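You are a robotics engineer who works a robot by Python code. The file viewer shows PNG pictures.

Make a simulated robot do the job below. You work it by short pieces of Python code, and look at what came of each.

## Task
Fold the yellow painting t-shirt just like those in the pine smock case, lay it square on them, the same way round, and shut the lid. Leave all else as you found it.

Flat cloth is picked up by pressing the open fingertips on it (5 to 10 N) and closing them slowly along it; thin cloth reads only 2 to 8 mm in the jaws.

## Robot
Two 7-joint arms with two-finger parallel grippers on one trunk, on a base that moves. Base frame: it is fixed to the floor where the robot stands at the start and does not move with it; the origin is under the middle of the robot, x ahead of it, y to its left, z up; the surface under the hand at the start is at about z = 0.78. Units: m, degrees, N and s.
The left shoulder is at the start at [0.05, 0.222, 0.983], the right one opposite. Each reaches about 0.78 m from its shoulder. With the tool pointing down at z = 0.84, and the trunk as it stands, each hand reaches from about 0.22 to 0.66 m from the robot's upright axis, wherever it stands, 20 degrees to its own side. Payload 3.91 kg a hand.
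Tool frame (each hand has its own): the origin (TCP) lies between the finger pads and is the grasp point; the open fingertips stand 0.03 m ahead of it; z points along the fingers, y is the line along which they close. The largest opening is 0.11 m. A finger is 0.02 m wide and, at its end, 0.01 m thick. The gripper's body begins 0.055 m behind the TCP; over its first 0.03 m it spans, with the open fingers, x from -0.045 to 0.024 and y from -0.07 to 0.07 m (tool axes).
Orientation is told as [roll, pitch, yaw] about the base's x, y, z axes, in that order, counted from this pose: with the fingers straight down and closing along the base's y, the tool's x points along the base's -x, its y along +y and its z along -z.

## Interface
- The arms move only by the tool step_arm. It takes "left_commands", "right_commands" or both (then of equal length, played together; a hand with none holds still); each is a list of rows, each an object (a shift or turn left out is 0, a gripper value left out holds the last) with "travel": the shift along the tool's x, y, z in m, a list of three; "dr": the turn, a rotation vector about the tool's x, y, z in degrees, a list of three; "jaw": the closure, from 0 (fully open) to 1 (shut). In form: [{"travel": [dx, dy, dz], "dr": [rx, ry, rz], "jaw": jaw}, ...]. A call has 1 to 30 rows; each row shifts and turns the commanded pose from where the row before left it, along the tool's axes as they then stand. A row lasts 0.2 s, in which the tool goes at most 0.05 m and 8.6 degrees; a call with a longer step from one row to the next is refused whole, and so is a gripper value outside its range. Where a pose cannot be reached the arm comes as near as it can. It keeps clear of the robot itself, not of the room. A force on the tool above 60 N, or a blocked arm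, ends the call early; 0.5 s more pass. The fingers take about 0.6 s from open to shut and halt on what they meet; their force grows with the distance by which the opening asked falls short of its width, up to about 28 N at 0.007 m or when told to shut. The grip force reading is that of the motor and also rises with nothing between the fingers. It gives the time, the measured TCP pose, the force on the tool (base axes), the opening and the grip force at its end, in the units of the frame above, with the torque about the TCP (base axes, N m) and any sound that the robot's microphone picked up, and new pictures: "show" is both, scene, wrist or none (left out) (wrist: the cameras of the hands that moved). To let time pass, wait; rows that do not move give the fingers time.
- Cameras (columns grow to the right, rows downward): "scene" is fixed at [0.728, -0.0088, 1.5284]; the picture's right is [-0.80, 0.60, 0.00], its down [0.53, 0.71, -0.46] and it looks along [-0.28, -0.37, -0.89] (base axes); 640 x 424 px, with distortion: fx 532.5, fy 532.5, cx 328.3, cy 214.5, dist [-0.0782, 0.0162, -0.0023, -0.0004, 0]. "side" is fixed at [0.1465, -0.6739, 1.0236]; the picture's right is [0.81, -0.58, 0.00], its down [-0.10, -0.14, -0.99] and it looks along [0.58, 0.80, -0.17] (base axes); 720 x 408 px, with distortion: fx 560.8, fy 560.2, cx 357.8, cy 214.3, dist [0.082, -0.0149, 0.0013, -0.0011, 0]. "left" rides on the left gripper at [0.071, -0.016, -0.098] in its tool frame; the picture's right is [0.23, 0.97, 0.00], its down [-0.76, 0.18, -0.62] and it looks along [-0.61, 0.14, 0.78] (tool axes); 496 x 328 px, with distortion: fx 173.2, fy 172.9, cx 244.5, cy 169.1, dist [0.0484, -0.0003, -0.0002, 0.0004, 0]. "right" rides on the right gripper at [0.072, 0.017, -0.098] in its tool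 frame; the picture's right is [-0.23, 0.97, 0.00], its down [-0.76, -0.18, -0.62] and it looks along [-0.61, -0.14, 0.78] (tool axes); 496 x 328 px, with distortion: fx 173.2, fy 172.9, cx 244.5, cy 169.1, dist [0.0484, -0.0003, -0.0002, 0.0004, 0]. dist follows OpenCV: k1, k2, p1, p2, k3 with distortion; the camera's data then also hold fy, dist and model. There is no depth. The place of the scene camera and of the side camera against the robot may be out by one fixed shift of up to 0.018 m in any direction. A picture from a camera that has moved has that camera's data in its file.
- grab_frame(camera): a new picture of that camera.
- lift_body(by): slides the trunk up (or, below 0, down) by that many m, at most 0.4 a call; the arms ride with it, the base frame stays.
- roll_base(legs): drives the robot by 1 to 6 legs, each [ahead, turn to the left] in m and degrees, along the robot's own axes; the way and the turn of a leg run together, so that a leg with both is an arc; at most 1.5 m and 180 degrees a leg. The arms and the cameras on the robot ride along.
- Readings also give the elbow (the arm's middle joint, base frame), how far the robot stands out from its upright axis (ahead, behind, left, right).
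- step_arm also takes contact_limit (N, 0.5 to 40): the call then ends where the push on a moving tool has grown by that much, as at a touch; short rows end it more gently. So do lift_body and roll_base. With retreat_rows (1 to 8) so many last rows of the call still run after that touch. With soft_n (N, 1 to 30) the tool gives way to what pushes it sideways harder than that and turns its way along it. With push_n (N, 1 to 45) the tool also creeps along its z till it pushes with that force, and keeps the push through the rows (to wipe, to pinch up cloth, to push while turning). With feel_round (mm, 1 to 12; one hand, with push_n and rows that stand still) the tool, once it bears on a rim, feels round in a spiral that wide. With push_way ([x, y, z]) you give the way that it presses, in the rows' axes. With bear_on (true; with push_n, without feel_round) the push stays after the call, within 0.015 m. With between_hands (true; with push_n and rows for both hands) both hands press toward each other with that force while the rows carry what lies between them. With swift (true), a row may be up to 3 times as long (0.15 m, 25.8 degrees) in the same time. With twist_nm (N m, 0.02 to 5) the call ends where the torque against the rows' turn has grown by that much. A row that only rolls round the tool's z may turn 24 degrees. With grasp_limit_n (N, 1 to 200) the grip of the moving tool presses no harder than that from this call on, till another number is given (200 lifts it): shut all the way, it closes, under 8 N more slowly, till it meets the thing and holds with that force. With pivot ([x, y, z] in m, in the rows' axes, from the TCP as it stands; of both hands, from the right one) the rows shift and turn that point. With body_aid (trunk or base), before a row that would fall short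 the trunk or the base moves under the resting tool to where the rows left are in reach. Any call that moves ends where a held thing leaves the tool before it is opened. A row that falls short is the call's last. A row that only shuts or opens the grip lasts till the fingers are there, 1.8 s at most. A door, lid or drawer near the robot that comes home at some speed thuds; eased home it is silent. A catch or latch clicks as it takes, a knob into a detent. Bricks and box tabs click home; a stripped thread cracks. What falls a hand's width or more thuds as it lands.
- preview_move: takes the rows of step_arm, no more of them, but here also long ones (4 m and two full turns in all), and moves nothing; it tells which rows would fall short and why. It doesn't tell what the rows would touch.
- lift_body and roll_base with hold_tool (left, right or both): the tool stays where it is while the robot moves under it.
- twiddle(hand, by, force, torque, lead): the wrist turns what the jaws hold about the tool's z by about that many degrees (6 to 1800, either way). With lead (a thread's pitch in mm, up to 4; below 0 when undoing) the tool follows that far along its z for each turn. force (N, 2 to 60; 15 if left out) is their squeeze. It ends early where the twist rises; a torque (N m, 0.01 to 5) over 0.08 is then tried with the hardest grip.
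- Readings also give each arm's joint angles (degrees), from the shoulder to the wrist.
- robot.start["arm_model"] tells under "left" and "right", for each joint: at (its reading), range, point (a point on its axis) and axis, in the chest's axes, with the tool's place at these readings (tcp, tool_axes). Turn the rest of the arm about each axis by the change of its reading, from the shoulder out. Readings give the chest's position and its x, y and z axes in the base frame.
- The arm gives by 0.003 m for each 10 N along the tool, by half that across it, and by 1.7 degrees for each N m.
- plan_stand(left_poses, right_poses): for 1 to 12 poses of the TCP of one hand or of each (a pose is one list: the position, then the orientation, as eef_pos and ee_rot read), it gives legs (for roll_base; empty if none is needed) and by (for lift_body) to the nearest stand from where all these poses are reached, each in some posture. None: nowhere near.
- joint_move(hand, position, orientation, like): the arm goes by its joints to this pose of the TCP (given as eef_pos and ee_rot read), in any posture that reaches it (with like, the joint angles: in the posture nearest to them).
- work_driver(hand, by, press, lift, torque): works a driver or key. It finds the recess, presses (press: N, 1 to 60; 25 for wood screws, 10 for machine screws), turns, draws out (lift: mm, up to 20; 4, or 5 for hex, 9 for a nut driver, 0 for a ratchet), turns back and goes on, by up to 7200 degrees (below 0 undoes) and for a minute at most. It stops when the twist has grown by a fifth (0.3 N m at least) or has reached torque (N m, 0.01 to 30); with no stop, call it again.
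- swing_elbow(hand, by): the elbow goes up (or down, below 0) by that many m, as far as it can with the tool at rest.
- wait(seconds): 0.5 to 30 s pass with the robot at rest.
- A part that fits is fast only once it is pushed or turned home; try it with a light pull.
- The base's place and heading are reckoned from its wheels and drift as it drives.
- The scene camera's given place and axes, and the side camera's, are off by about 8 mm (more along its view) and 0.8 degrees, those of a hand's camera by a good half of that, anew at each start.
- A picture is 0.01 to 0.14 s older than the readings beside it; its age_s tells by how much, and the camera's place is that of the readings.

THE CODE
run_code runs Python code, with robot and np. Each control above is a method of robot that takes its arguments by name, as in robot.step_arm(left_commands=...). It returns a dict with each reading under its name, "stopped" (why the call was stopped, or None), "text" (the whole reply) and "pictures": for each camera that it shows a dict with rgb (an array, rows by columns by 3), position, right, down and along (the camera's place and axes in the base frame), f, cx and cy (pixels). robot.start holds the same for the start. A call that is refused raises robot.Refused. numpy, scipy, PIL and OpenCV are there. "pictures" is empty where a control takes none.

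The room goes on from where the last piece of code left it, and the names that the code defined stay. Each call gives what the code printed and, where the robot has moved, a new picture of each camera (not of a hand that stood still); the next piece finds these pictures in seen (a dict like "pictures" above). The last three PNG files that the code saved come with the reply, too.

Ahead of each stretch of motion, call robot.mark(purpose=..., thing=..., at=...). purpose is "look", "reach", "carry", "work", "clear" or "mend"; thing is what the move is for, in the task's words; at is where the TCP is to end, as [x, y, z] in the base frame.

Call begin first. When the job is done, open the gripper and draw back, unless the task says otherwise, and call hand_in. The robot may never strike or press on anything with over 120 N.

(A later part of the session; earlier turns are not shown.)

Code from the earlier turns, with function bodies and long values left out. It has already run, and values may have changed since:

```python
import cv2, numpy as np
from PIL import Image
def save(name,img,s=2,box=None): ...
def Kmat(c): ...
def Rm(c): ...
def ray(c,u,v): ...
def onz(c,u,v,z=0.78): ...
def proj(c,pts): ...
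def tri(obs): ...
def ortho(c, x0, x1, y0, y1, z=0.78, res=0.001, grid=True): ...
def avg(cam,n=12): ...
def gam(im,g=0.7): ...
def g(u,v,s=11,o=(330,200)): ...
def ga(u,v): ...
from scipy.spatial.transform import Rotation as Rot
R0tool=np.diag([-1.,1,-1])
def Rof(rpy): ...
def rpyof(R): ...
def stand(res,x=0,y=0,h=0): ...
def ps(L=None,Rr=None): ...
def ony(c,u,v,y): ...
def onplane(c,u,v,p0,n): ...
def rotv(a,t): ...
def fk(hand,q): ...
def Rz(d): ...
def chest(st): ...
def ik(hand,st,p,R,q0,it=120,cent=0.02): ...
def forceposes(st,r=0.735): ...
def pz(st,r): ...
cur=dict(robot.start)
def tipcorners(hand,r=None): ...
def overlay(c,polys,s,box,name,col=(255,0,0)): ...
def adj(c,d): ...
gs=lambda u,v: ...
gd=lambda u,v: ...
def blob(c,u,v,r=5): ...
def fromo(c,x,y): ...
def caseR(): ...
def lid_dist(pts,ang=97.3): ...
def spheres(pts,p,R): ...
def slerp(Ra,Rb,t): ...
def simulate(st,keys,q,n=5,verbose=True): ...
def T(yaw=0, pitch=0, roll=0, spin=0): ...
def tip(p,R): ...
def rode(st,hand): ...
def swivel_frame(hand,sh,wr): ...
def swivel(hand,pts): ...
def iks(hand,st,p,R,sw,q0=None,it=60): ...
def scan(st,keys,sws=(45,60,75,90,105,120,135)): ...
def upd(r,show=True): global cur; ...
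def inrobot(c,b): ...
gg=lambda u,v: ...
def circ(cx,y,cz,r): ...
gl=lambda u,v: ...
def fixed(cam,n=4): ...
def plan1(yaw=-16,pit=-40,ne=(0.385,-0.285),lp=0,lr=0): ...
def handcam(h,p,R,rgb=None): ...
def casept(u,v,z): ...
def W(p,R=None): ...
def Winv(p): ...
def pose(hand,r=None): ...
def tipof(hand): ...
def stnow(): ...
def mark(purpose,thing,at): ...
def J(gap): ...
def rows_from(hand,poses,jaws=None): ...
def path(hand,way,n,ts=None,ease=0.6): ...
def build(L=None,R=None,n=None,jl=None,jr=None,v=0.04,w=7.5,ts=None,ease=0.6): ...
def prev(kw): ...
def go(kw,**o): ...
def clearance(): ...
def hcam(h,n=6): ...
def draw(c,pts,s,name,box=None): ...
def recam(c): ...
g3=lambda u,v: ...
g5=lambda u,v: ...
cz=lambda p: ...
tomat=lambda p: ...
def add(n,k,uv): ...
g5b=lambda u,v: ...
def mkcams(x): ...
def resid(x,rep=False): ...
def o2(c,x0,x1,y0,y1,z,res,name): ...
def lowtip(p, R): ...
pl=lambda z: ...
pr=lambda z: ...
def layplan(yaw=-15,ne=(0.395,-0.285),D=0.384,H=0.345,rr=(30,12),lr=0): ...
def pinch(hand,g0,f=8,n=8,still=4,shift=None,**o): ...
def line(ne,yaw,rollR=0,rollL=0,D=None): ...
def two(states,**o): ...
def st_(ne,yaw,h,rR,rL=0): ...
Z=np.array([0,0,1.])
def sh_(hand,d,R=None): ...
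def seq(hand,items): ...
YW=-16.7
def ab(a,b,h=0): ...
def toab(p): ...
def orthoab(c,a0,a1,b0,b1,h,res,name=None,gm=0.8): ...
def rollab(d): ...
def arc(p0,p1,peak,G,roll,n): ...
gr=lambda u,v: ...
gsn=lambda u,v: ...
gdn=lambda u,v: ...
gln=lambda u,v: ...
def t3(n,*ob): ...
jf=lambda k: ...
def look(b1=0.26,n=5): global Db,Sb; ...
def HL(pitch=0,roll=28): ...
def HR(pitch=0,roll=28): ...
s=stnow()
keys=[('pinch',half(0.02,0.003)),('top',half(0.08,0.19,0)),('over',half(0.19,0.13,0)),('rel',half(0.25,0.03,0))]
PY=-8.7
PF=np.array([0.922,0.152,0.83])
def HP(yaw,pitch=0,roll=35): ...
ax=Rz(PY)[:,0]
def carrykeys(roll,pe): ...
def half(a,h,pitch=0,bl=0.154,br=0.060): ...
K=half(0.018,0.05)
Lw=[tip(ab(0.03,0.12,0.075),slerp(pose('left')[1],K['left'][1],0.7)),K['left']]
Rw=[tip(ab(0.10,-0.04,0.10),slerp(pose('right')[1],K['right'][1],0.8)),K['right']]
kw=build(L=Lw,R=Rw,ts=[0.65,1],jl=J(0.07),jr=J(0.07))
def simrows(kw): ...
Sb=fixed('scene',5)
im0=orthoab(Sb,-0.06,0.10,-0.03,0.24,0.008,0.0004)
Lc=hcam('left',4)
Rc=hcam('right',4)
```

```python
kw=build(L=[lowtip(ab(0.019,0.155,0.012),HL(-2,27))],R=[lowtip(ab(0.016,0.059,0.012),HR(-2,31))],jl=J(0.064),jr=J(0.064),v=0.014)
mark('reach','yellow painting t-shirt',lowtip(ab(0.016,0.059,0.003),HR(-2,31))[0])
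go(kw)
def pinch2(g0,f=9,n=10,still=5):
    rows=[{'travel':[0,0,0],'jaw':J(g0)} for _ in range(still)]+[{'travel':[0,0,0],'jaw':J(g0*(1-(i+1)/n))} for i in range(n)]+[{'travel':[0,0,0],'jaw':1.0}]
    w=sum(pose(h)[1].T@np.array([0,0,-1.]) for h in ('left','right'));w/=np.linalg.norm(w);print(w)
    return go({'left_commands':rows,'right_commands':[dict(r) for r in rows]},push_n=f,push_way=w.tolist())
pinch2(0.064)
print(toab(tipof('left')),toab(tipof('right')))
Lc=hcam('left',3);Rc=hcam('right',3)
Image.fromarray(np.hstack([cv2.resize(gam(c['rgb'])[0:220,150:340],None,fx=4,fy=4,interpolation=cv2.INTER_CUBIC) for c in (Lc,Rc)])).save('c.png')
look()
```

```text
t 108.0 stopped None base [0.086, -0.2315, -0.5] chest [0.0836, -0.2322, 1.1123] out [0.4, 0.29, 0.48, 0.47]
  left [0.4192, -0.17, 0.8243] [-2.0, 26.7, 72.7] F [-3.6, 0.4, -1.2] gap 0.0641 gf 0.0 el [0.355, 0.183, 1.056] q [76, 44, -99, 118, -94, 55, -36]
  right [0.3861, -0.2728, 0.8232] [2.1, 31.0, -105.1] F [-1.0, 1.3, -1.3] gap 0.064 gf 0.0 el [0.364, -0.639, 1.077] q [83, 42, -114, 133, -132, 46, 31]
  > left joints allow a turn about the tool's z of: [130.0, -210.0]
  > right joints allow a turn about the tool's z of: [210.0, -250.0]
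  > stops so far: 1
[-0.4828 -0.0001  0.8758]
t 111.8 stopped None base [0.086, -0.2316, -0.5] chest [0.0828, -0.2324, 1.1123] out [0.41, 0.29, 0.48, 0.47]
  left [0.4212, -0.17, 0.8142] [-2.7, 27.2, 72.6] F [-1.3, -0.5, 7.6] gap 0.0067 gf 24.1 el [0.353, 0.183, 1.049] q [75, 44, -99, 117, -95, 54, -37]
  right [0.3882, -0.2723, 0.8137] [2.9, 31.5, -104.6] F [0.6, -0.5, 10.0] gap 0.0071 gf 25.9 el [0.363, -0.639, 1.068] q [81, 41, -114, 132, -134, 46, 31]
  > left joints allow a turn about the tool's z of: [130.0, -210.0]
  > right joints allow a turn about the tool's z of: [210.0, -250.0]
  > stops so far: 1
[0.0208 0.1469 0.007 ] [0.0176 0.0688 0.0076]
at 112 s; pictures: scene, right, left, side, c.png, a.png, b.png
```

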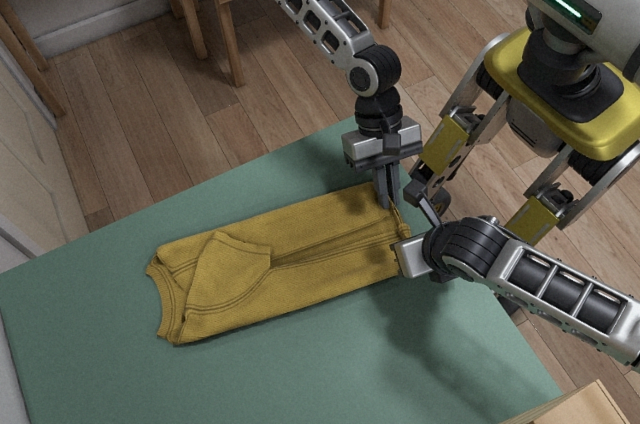

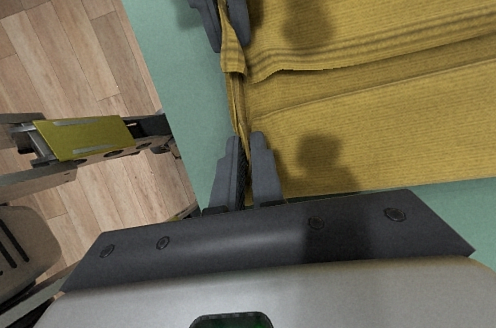

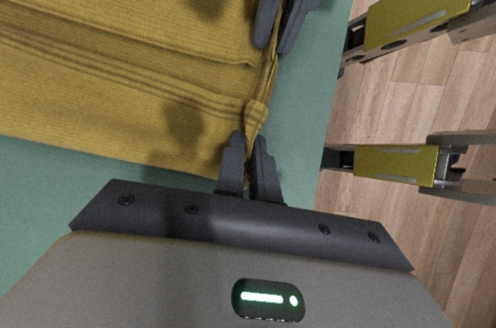

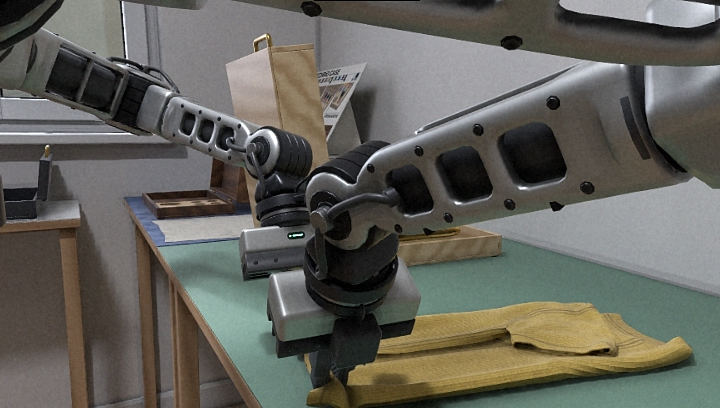

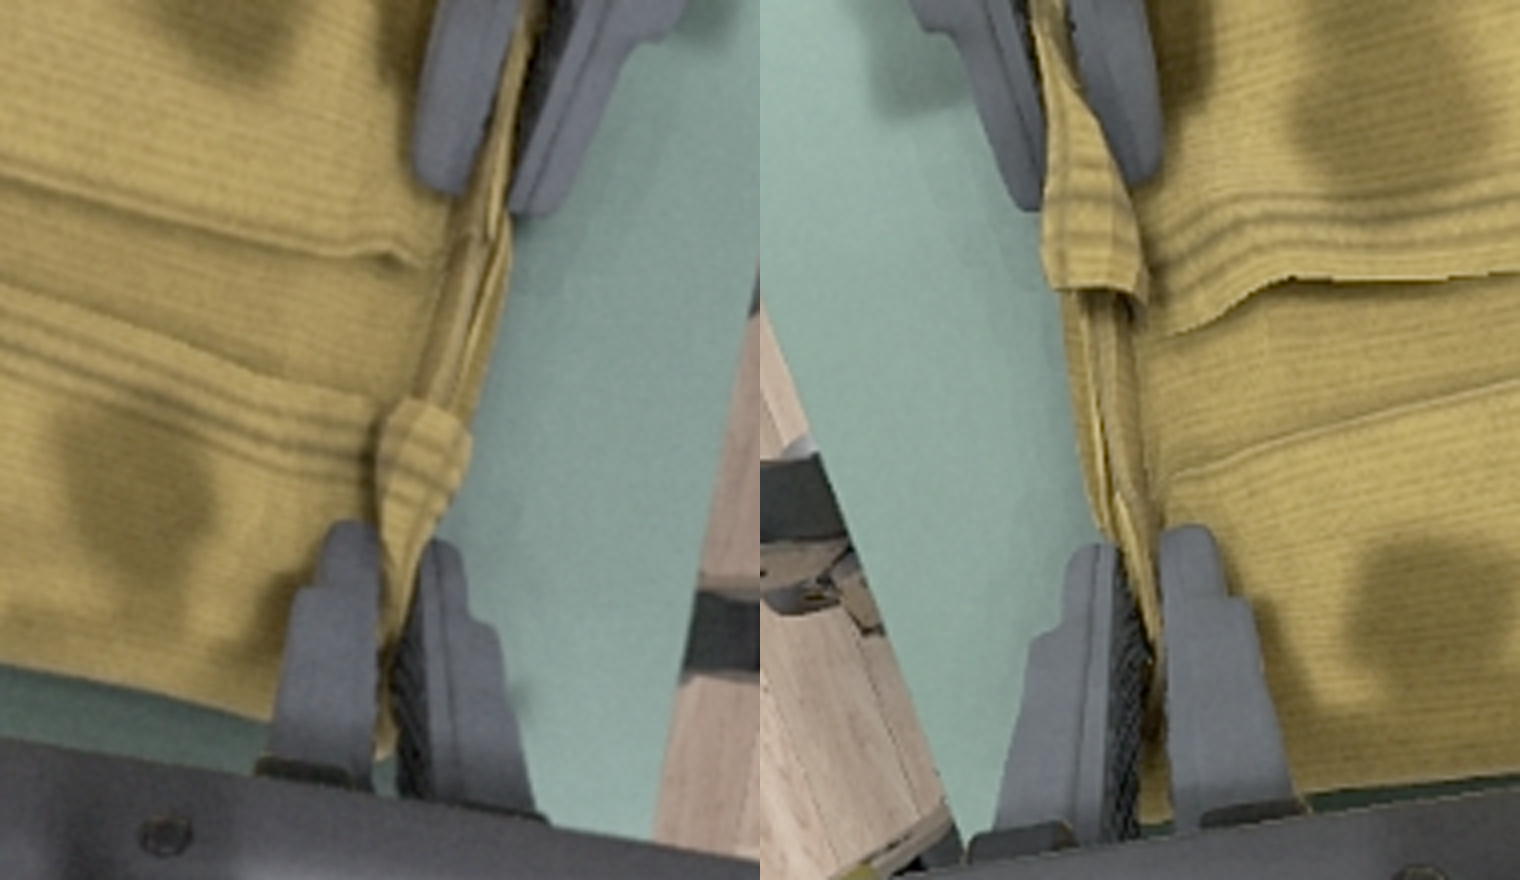

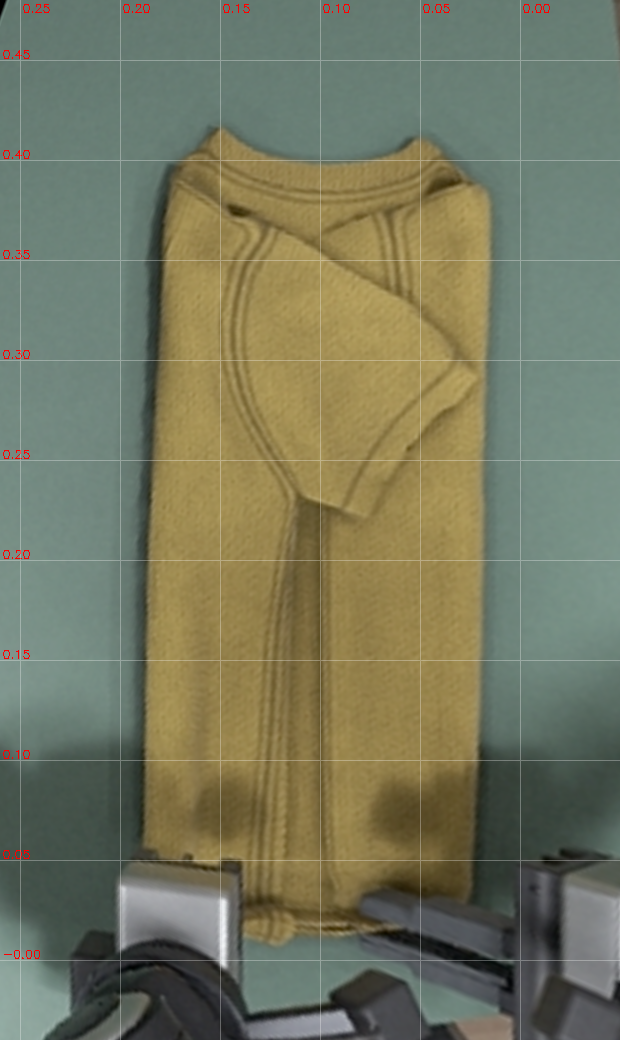

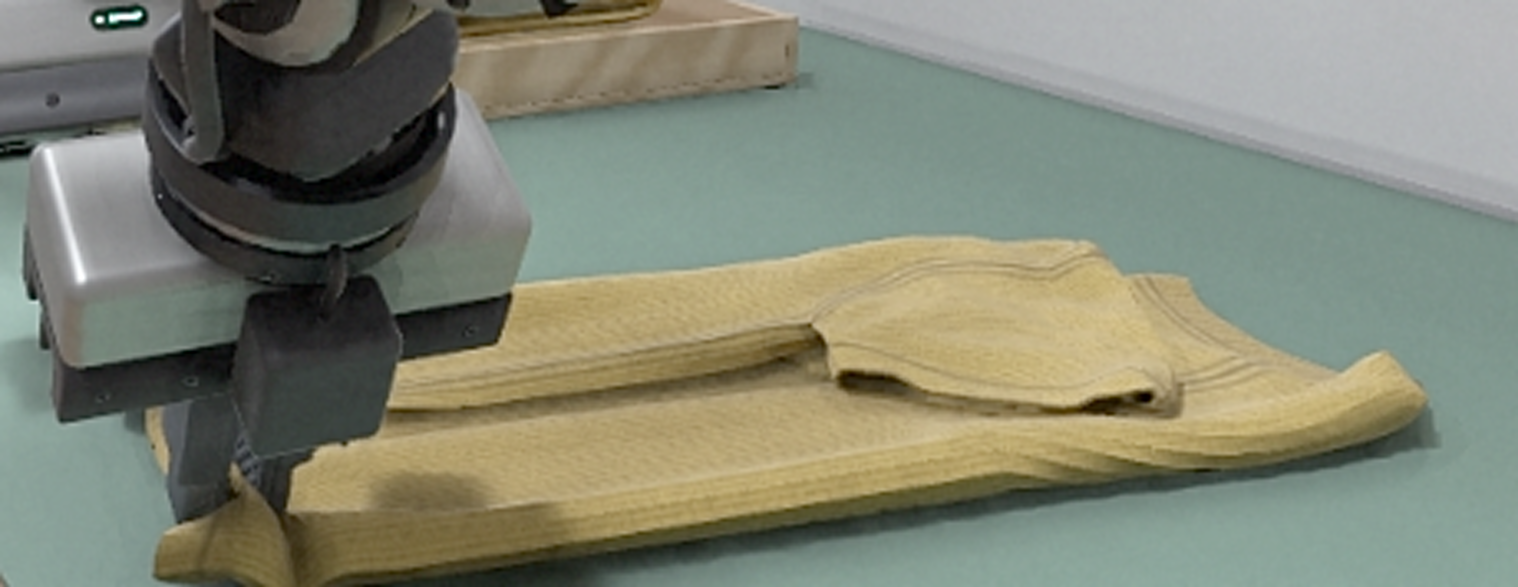

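```python
GL=pose('left')[1];GR=pose('right')[1];l0=toab(tipof('left'));r0=toab(tipof('right'))
def both(a,h,db=0,pitch=0):
    Q=Rz(YW)@rotv([0,1,0],np.radians(pitch))@Rz(-YW)
    return tip(ab(a+0.0015,l0[1]+db,h),Q@GL),tip(ab(a-0.0015,r0[1]+db,h+0.0006),Q@GR)
def two2(states,**o):
    ls=[both(*s) for s in states];return build(L=[a for a,b in ls],R=[b for a,b in ls],**o)
kw=two2([(0.025,0.05),(0.045,0.13),(0.062,0.192)],v=0.02);prev(kw);simrows(kw)
mark('work','yellow painting t-shirt',both(0.24,0.035)[1][0])
go(kw);clearance();look()
```

```text
13 rows: every row is in reach
sim {'lid': [0.088, 0.084, 0.077, 0.068, 0.06, 0.057, 0.058], 'arms': [0.029, 0.029, 0.029, 0.029, 0.029, 0.029, 0.029]} mar 8.260963264991858 err 1.200775415085542e-07
t 114.7 stopped None base [0.086, -0.2315, -0.5] chest [0.0836, -0.2322, 1.1115] out [0.45, 0.29, 0.46, 0.49]
  left [0.4623, -0.1833, 0.9931] [-2.0, 26.9, 72.9] F [-3.0, 0.1, -2.1] gap 0.0064 gf 23.4 el [0.374, 0.167, 1.127] q [93, 40, -84, 112, -71, 74, -36]
  right [0.4301, -0.2823, 0.9936] [2.3, 30.9, -104.9] F [-0.1, 1.4, -2.9] gap 0.0071 gf 25.6 el [0.342, -0.657, 1.177] q [108, 46, -99, 131, -85, 55, 11]
  > left joints allow a turn about the tool's z of: [140.0, -250.0]
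  > right joints allow a turn about the tool's z of: [160.0, -180.0]
  > stops so far: 1
  left tip [ 0.4689 -0.1967  0.9664] swivel 93 lid 0.055
  right tip [ 0.4441 -0.2677  0.9679] swivel 81 lid 0.338
  arms 0.023
at 115 s; pictures: scene, right, left, side, a.png, b.png
```

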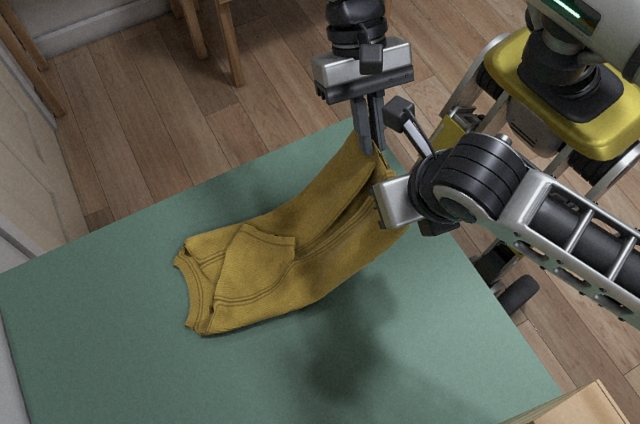

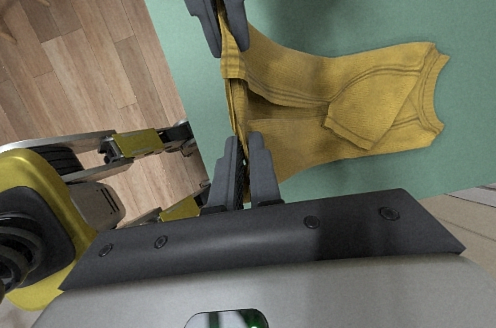

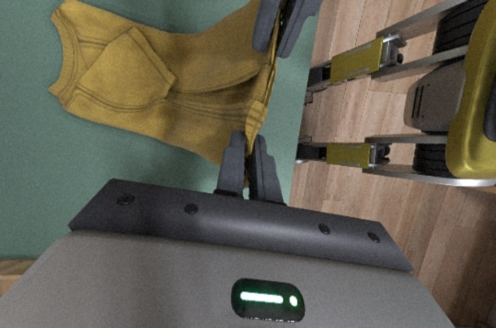

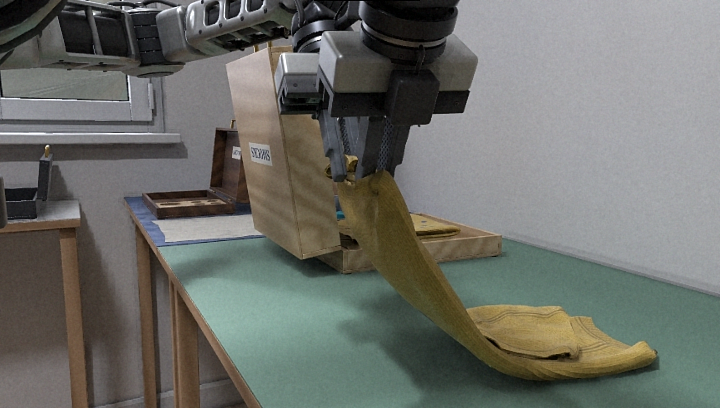

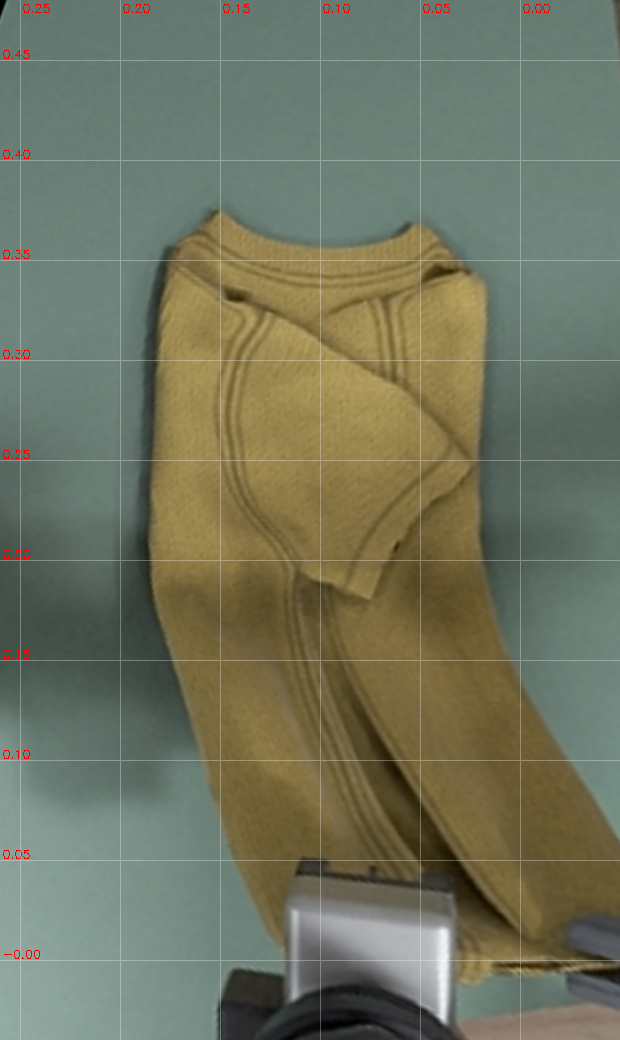

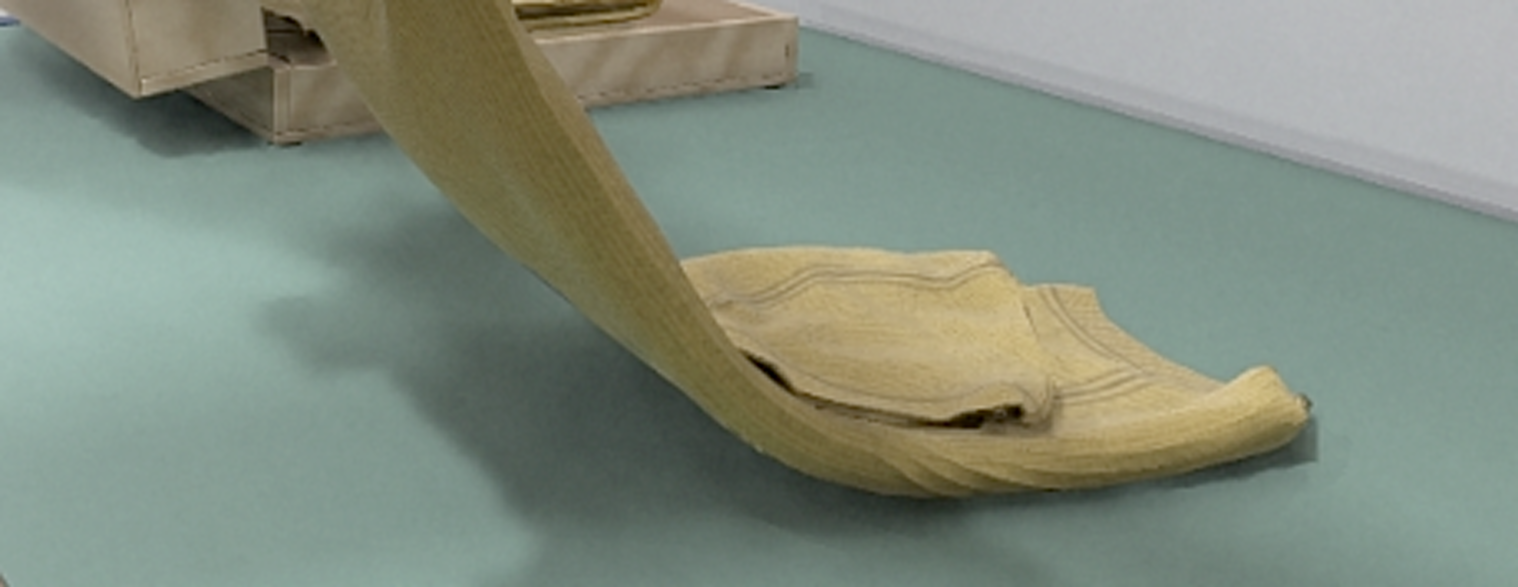

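```python
kw=two2([(0.04,0.222),(0.045,0.226),(0.075,0.18),(0.115,0.158),(0.16,0.142)],ts=[0.22,0.28,0.58,0.8,1],n=18,ease=0.3);prev(kw);simrows(kw)
go(kw);clearance();look()
```

```text
18 rows: every row is in reach
sim {'lid': [0.061, 0.07, 0.074, 0.067, 0.056, 0.047, 0.039, 0.03, 0.026], 'arms': [0.025, 0.027, 0.029, 0.029, 0.029, 0.029, 0.029, 0.029, 0.029]} mar 10.428496179773674 err 1.981185792494422e-08
t 119.0 stopped None base [0.086, -0.2315, -0.5] chest [0.0835, -0.2322, 1.1109] out [0.54, 0.29, 0.41, 0.49]
  left [0.5565, -0.2095, 0.9492] [-2.5, 27.2, 72.6] F [-4.0, -1.6, -0.5] gap 0.0064 gf 23.4 el [0.407, 0.111, 1.104] q [88, 28, -86, 86, -72, 73, -51]
  right [0.5233, -0.3121, 0.948] [2.7, 31.6, -104.7] F [-0.2, 2.0, -1.6] gap 0.0071 gf 25.2 el [0.35, -0.657, 1.141] q [99, 46, -101, 112, -82, 52, -11]
  > left joints allow a turn about the tool's z of: [120.0, -260.0]
  > right joints allow a turn about the tool's z of: [210.0, -160.0]
  > stops so far: 1
  left tip [ 0.563  -0.224   0.9225] swivel 93 lid 0.026
  right tip [ 0.5373 -0.298   0.9225] swivel 82 lid 0.352
  arms 0.029
at 119 s; pictures: scene, right, left, side, a.png, b.png
```

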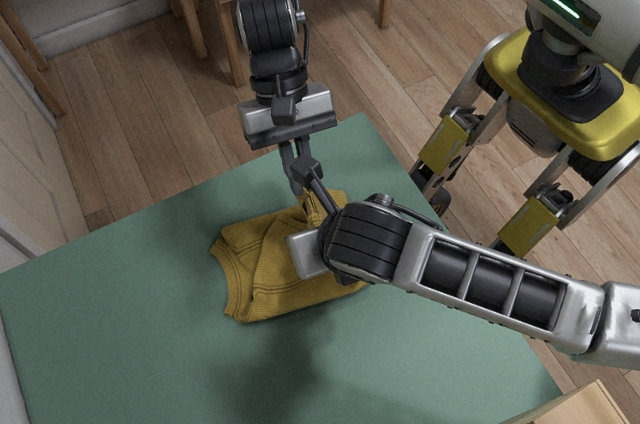

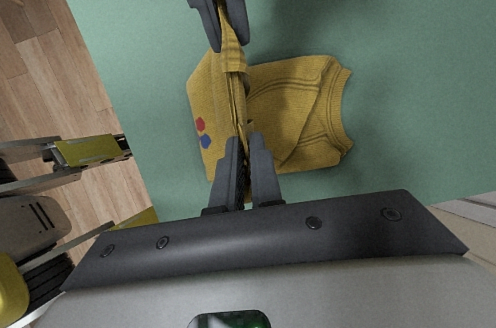

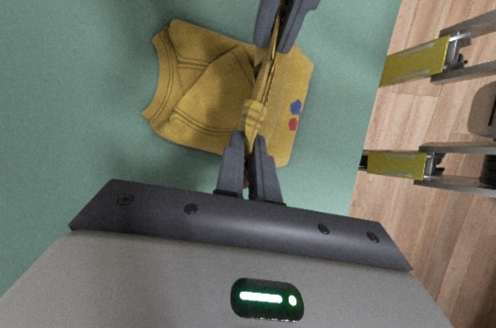

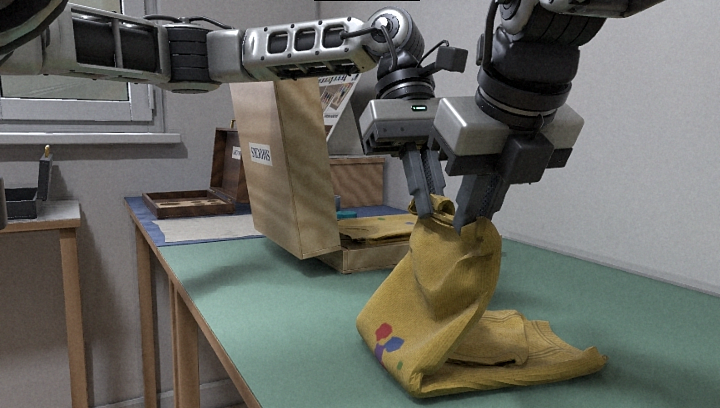

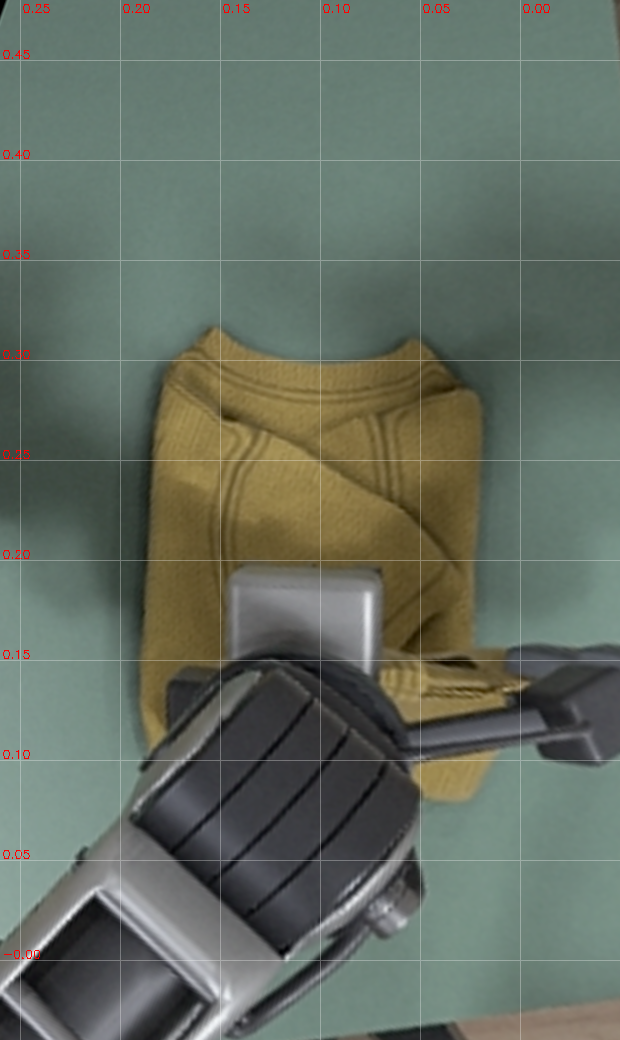

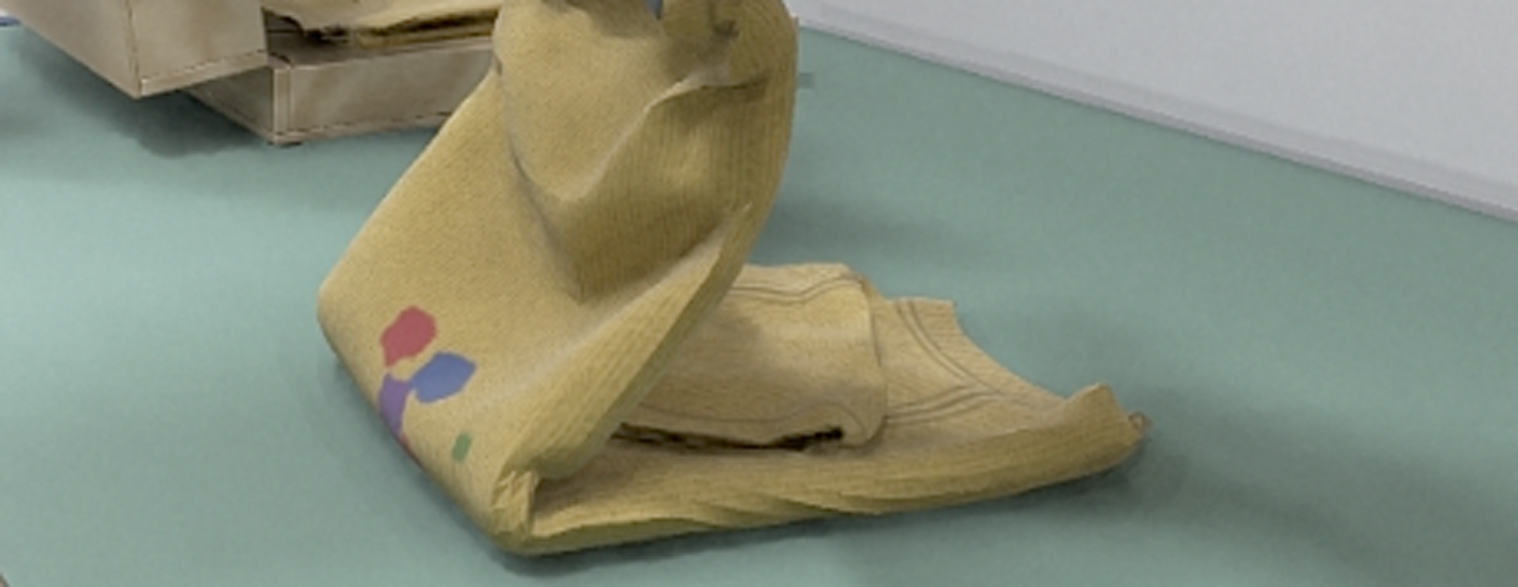

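```python
kw=two2([(0.20,0.122,-0.002),(0.234,0.08,-0.004),(0.247,0.036,-0.004)],n=12,ease=0.4);prev(kw);simrows(kw)
go(kw);clearance();look()
Lc=hcam('left',3);Rc=hcam('right',3)
Image.fromarray(np.hstack([orthoab(c,0.04,0.36,-0.02,0.23,0.02,0.0004) for c in (Lc,Rc)])).save('c.png')
```

```text
12 rows: every row is in reach
sim {'lid': [0.025, 0.029, 0.032, 0.04, 0.049, 0.057], 'arms': [0.029, 0.029, 0.029, 0.029, 0.029, 0.029]} mar 32.87653080904736 err 1.6320065426428182e-07
t 122.0 stopped None base [0.086, -0.2315, -0.5] chest [0.0837, -0.2323, 1.1118] out [0.62, 0.29, 0.31, 0.46]
  left [0.6392, -0.2373, 0.844] [-2.5, 27.2, 72.6] F [-4.2, 0.0, -0.3] gap 0.0064 gf 23.6 el [0.426, 0.016, 1.053] q [78, 9, -88, 49, -73, 71, -73]
  right [0.6065, -0.3403, 0.8435] [3.2, 31.5, -104.4] F [0.3, 1.8, -1.2] gap 0.0071 gf 25.0 el [0.374, -0.628, 1.085] q [85, 39, -102, 87, -78, 45, -34]
  > left joints allow a turn about the tool's z of: [100.0, -250.0]
  > right joints allow a turn about the tool's z of: [240.0, -140.0]
  > stops so far: 1
  left tip [ 0.6454 -0.2525  0.8173] swivel 95 lid 0.062
  right tip [ 0.6204 -0.3271  0.818 ] swivel 81 lid 0.371
  arms 0.029
at 122 s; pictures: scene, right, left, side, a.png, b.png, c.png
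```

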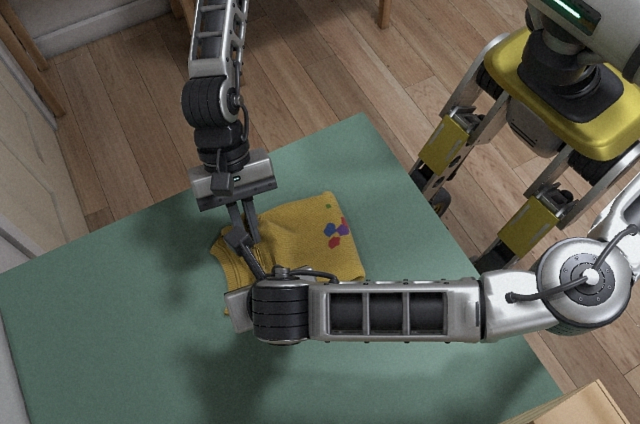

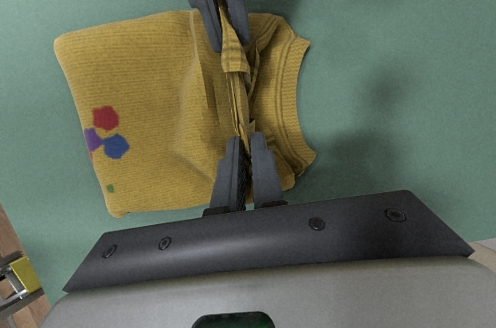

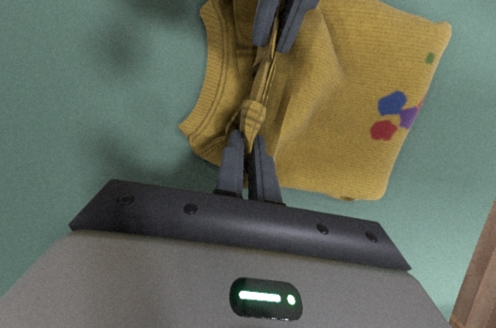

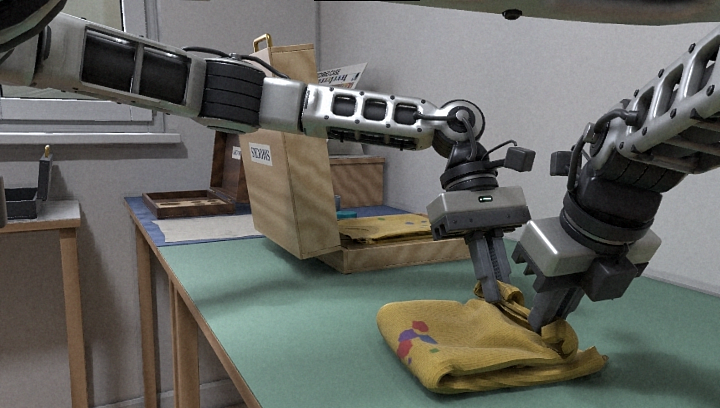

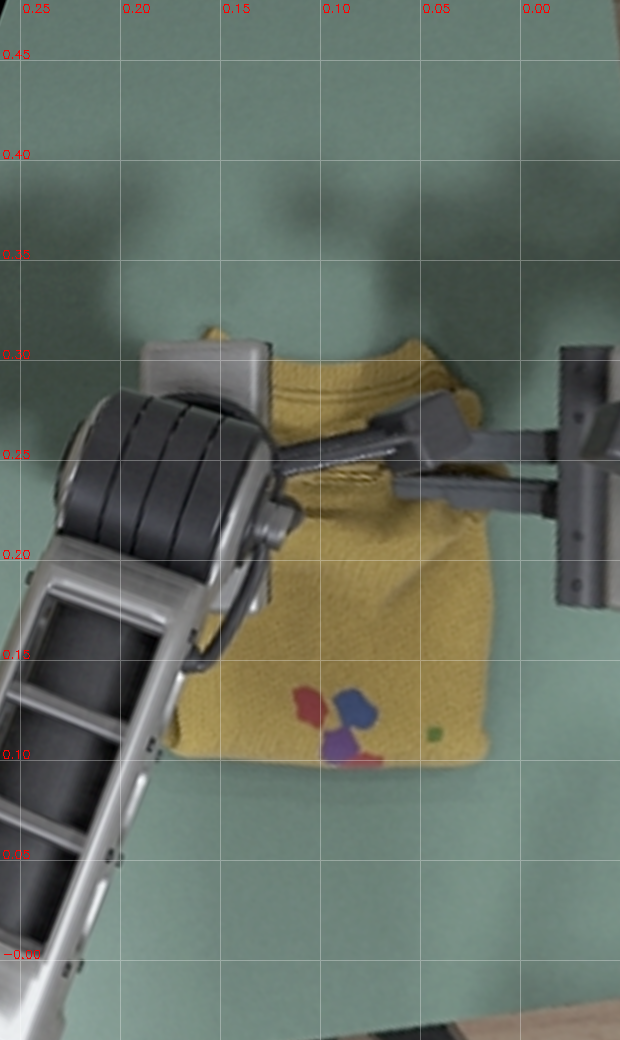

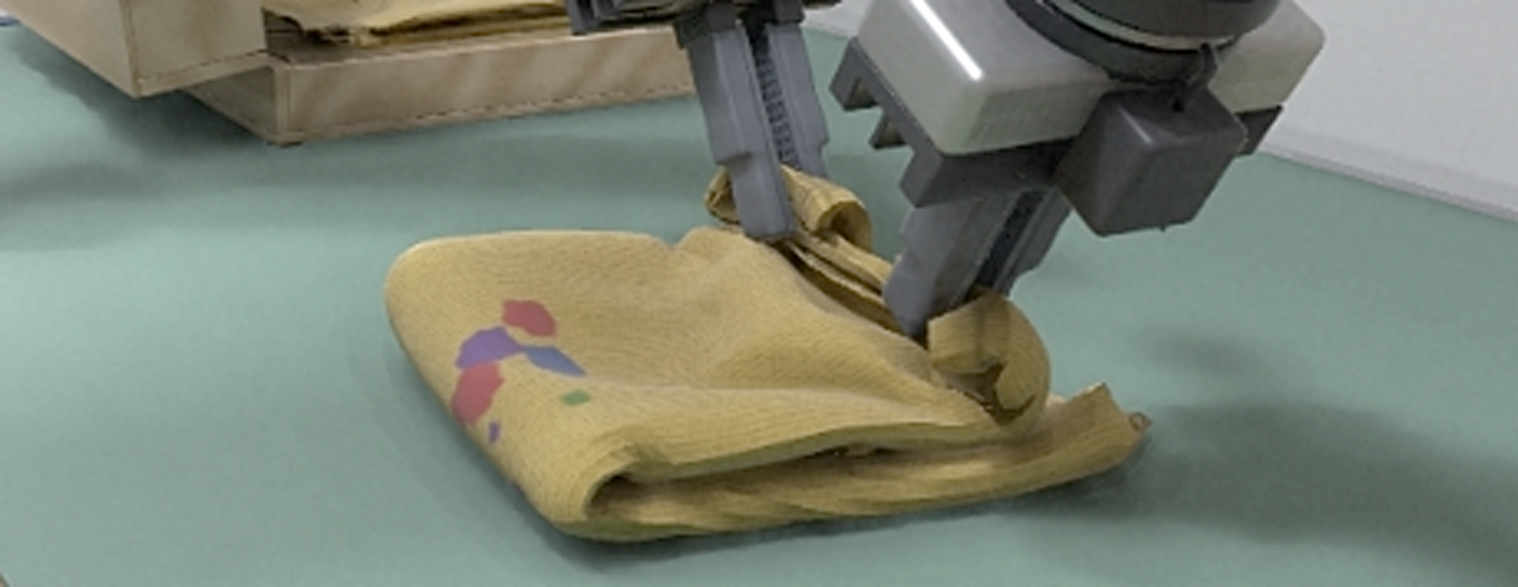

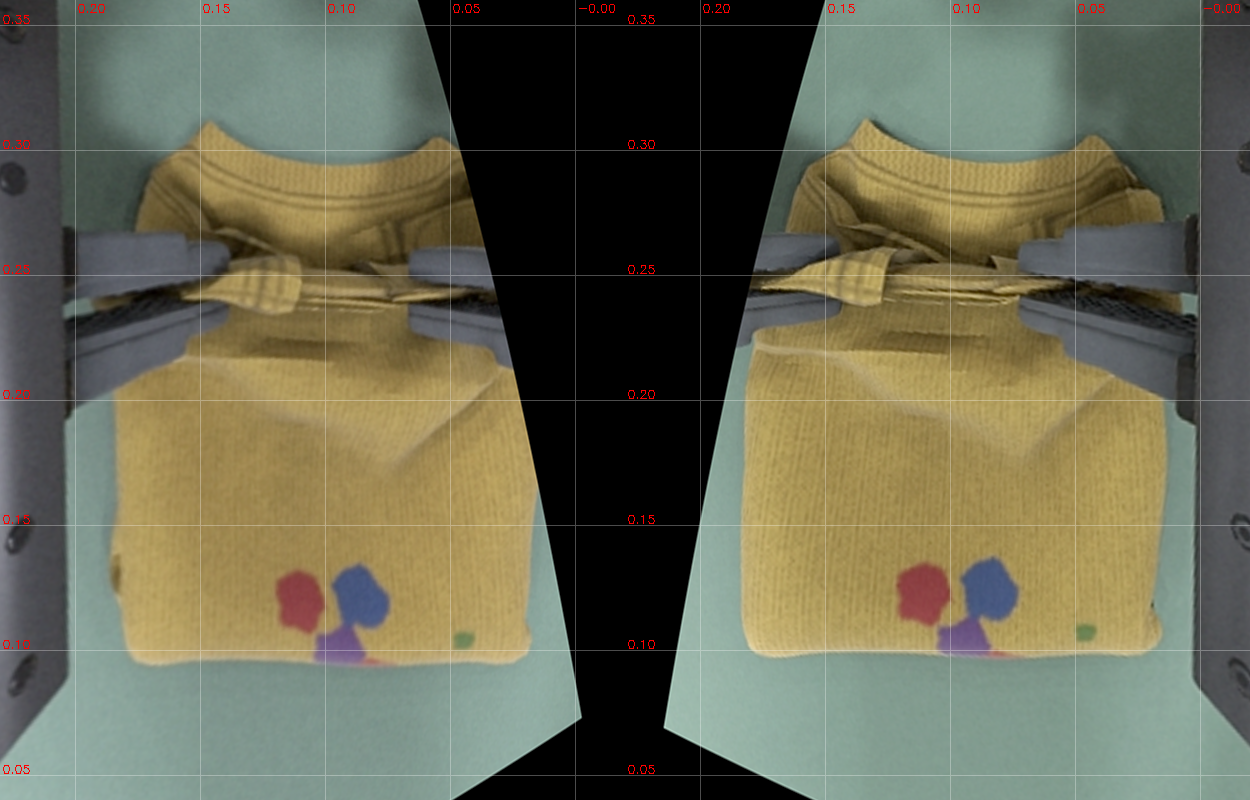

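```python
def fing(a,h,gap,pitch=0,db=-0.004):
    # near finger's pad at a, tool centre height set so that this finger's tip is at h
    L_,R_=both(0,0,db,pitch);out=[]
    for (p,R) in (L_,R_):
        y=R[:,1]*np.sign(R[:,1]@Rz(YW)[:,0])
        out.append((p+Rz(YW)[:,0]*a+Z*h+y*gap/2,R))
    return out
st_=[(0.2435,0.036,0.016,0),(0.242,0.036,0.028,-2),(0.24,0.035,0.042,-5),(0.238,0.034,0.05,-8)]
kw={h+'_commands':seq(h,[(fing(*s_)[i],J(s_[2])) for s_ in st_]) for i,h in enumerate(('left','right'))};prev(kw)
mark('clear','yellow painting t-shirt',fing(*st_[-1])[1][0])
go(kw);look()
Lc=hcam('left',3);Rc=hcam('right',3)
Image.fromarray(np.hstack([orthoab(c,0.04,0.36,-0.02,0.23,0.03,0.0004) for c in (Lc,Rc)])).save('c.png')
```

```text
4 rows: every row is in reach
t 123.7 stopped None base [0.086, -0.2316, -0.5] chest [0.0836, -0.2325, 1.1118] out [0.62, 0.29, 0.33, 0.47]
  left [0.6503, -0.2405, 0.8452] [-12.0, 26.5, 68.6] F [-3.1, 0.2, -0.9] gap 0.0505 gf 0.1 el [0.424, 0.034, 1.052] q [78, 13, -88, 56, -77, 62, -72]
  right [0.6176, -0.3435, 0.8447] [12.4, 30.8, -99.8] F [-1.3, 1.1, -1.6] gap 0.0501 gf 0.0 el [0.372, -0.631, 1.09] q [86, 40, -105, 90, -88, 40, -29]
  > left joints allow a turn about the tool's z of: [100.0, -250.0]
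  > right joints allow a turn about the tool's z of: [200.0, -140.0]
  > stops so far: 1
at 124 s; pictures: scene, right, left, side, a.png, b.png, c.png
```

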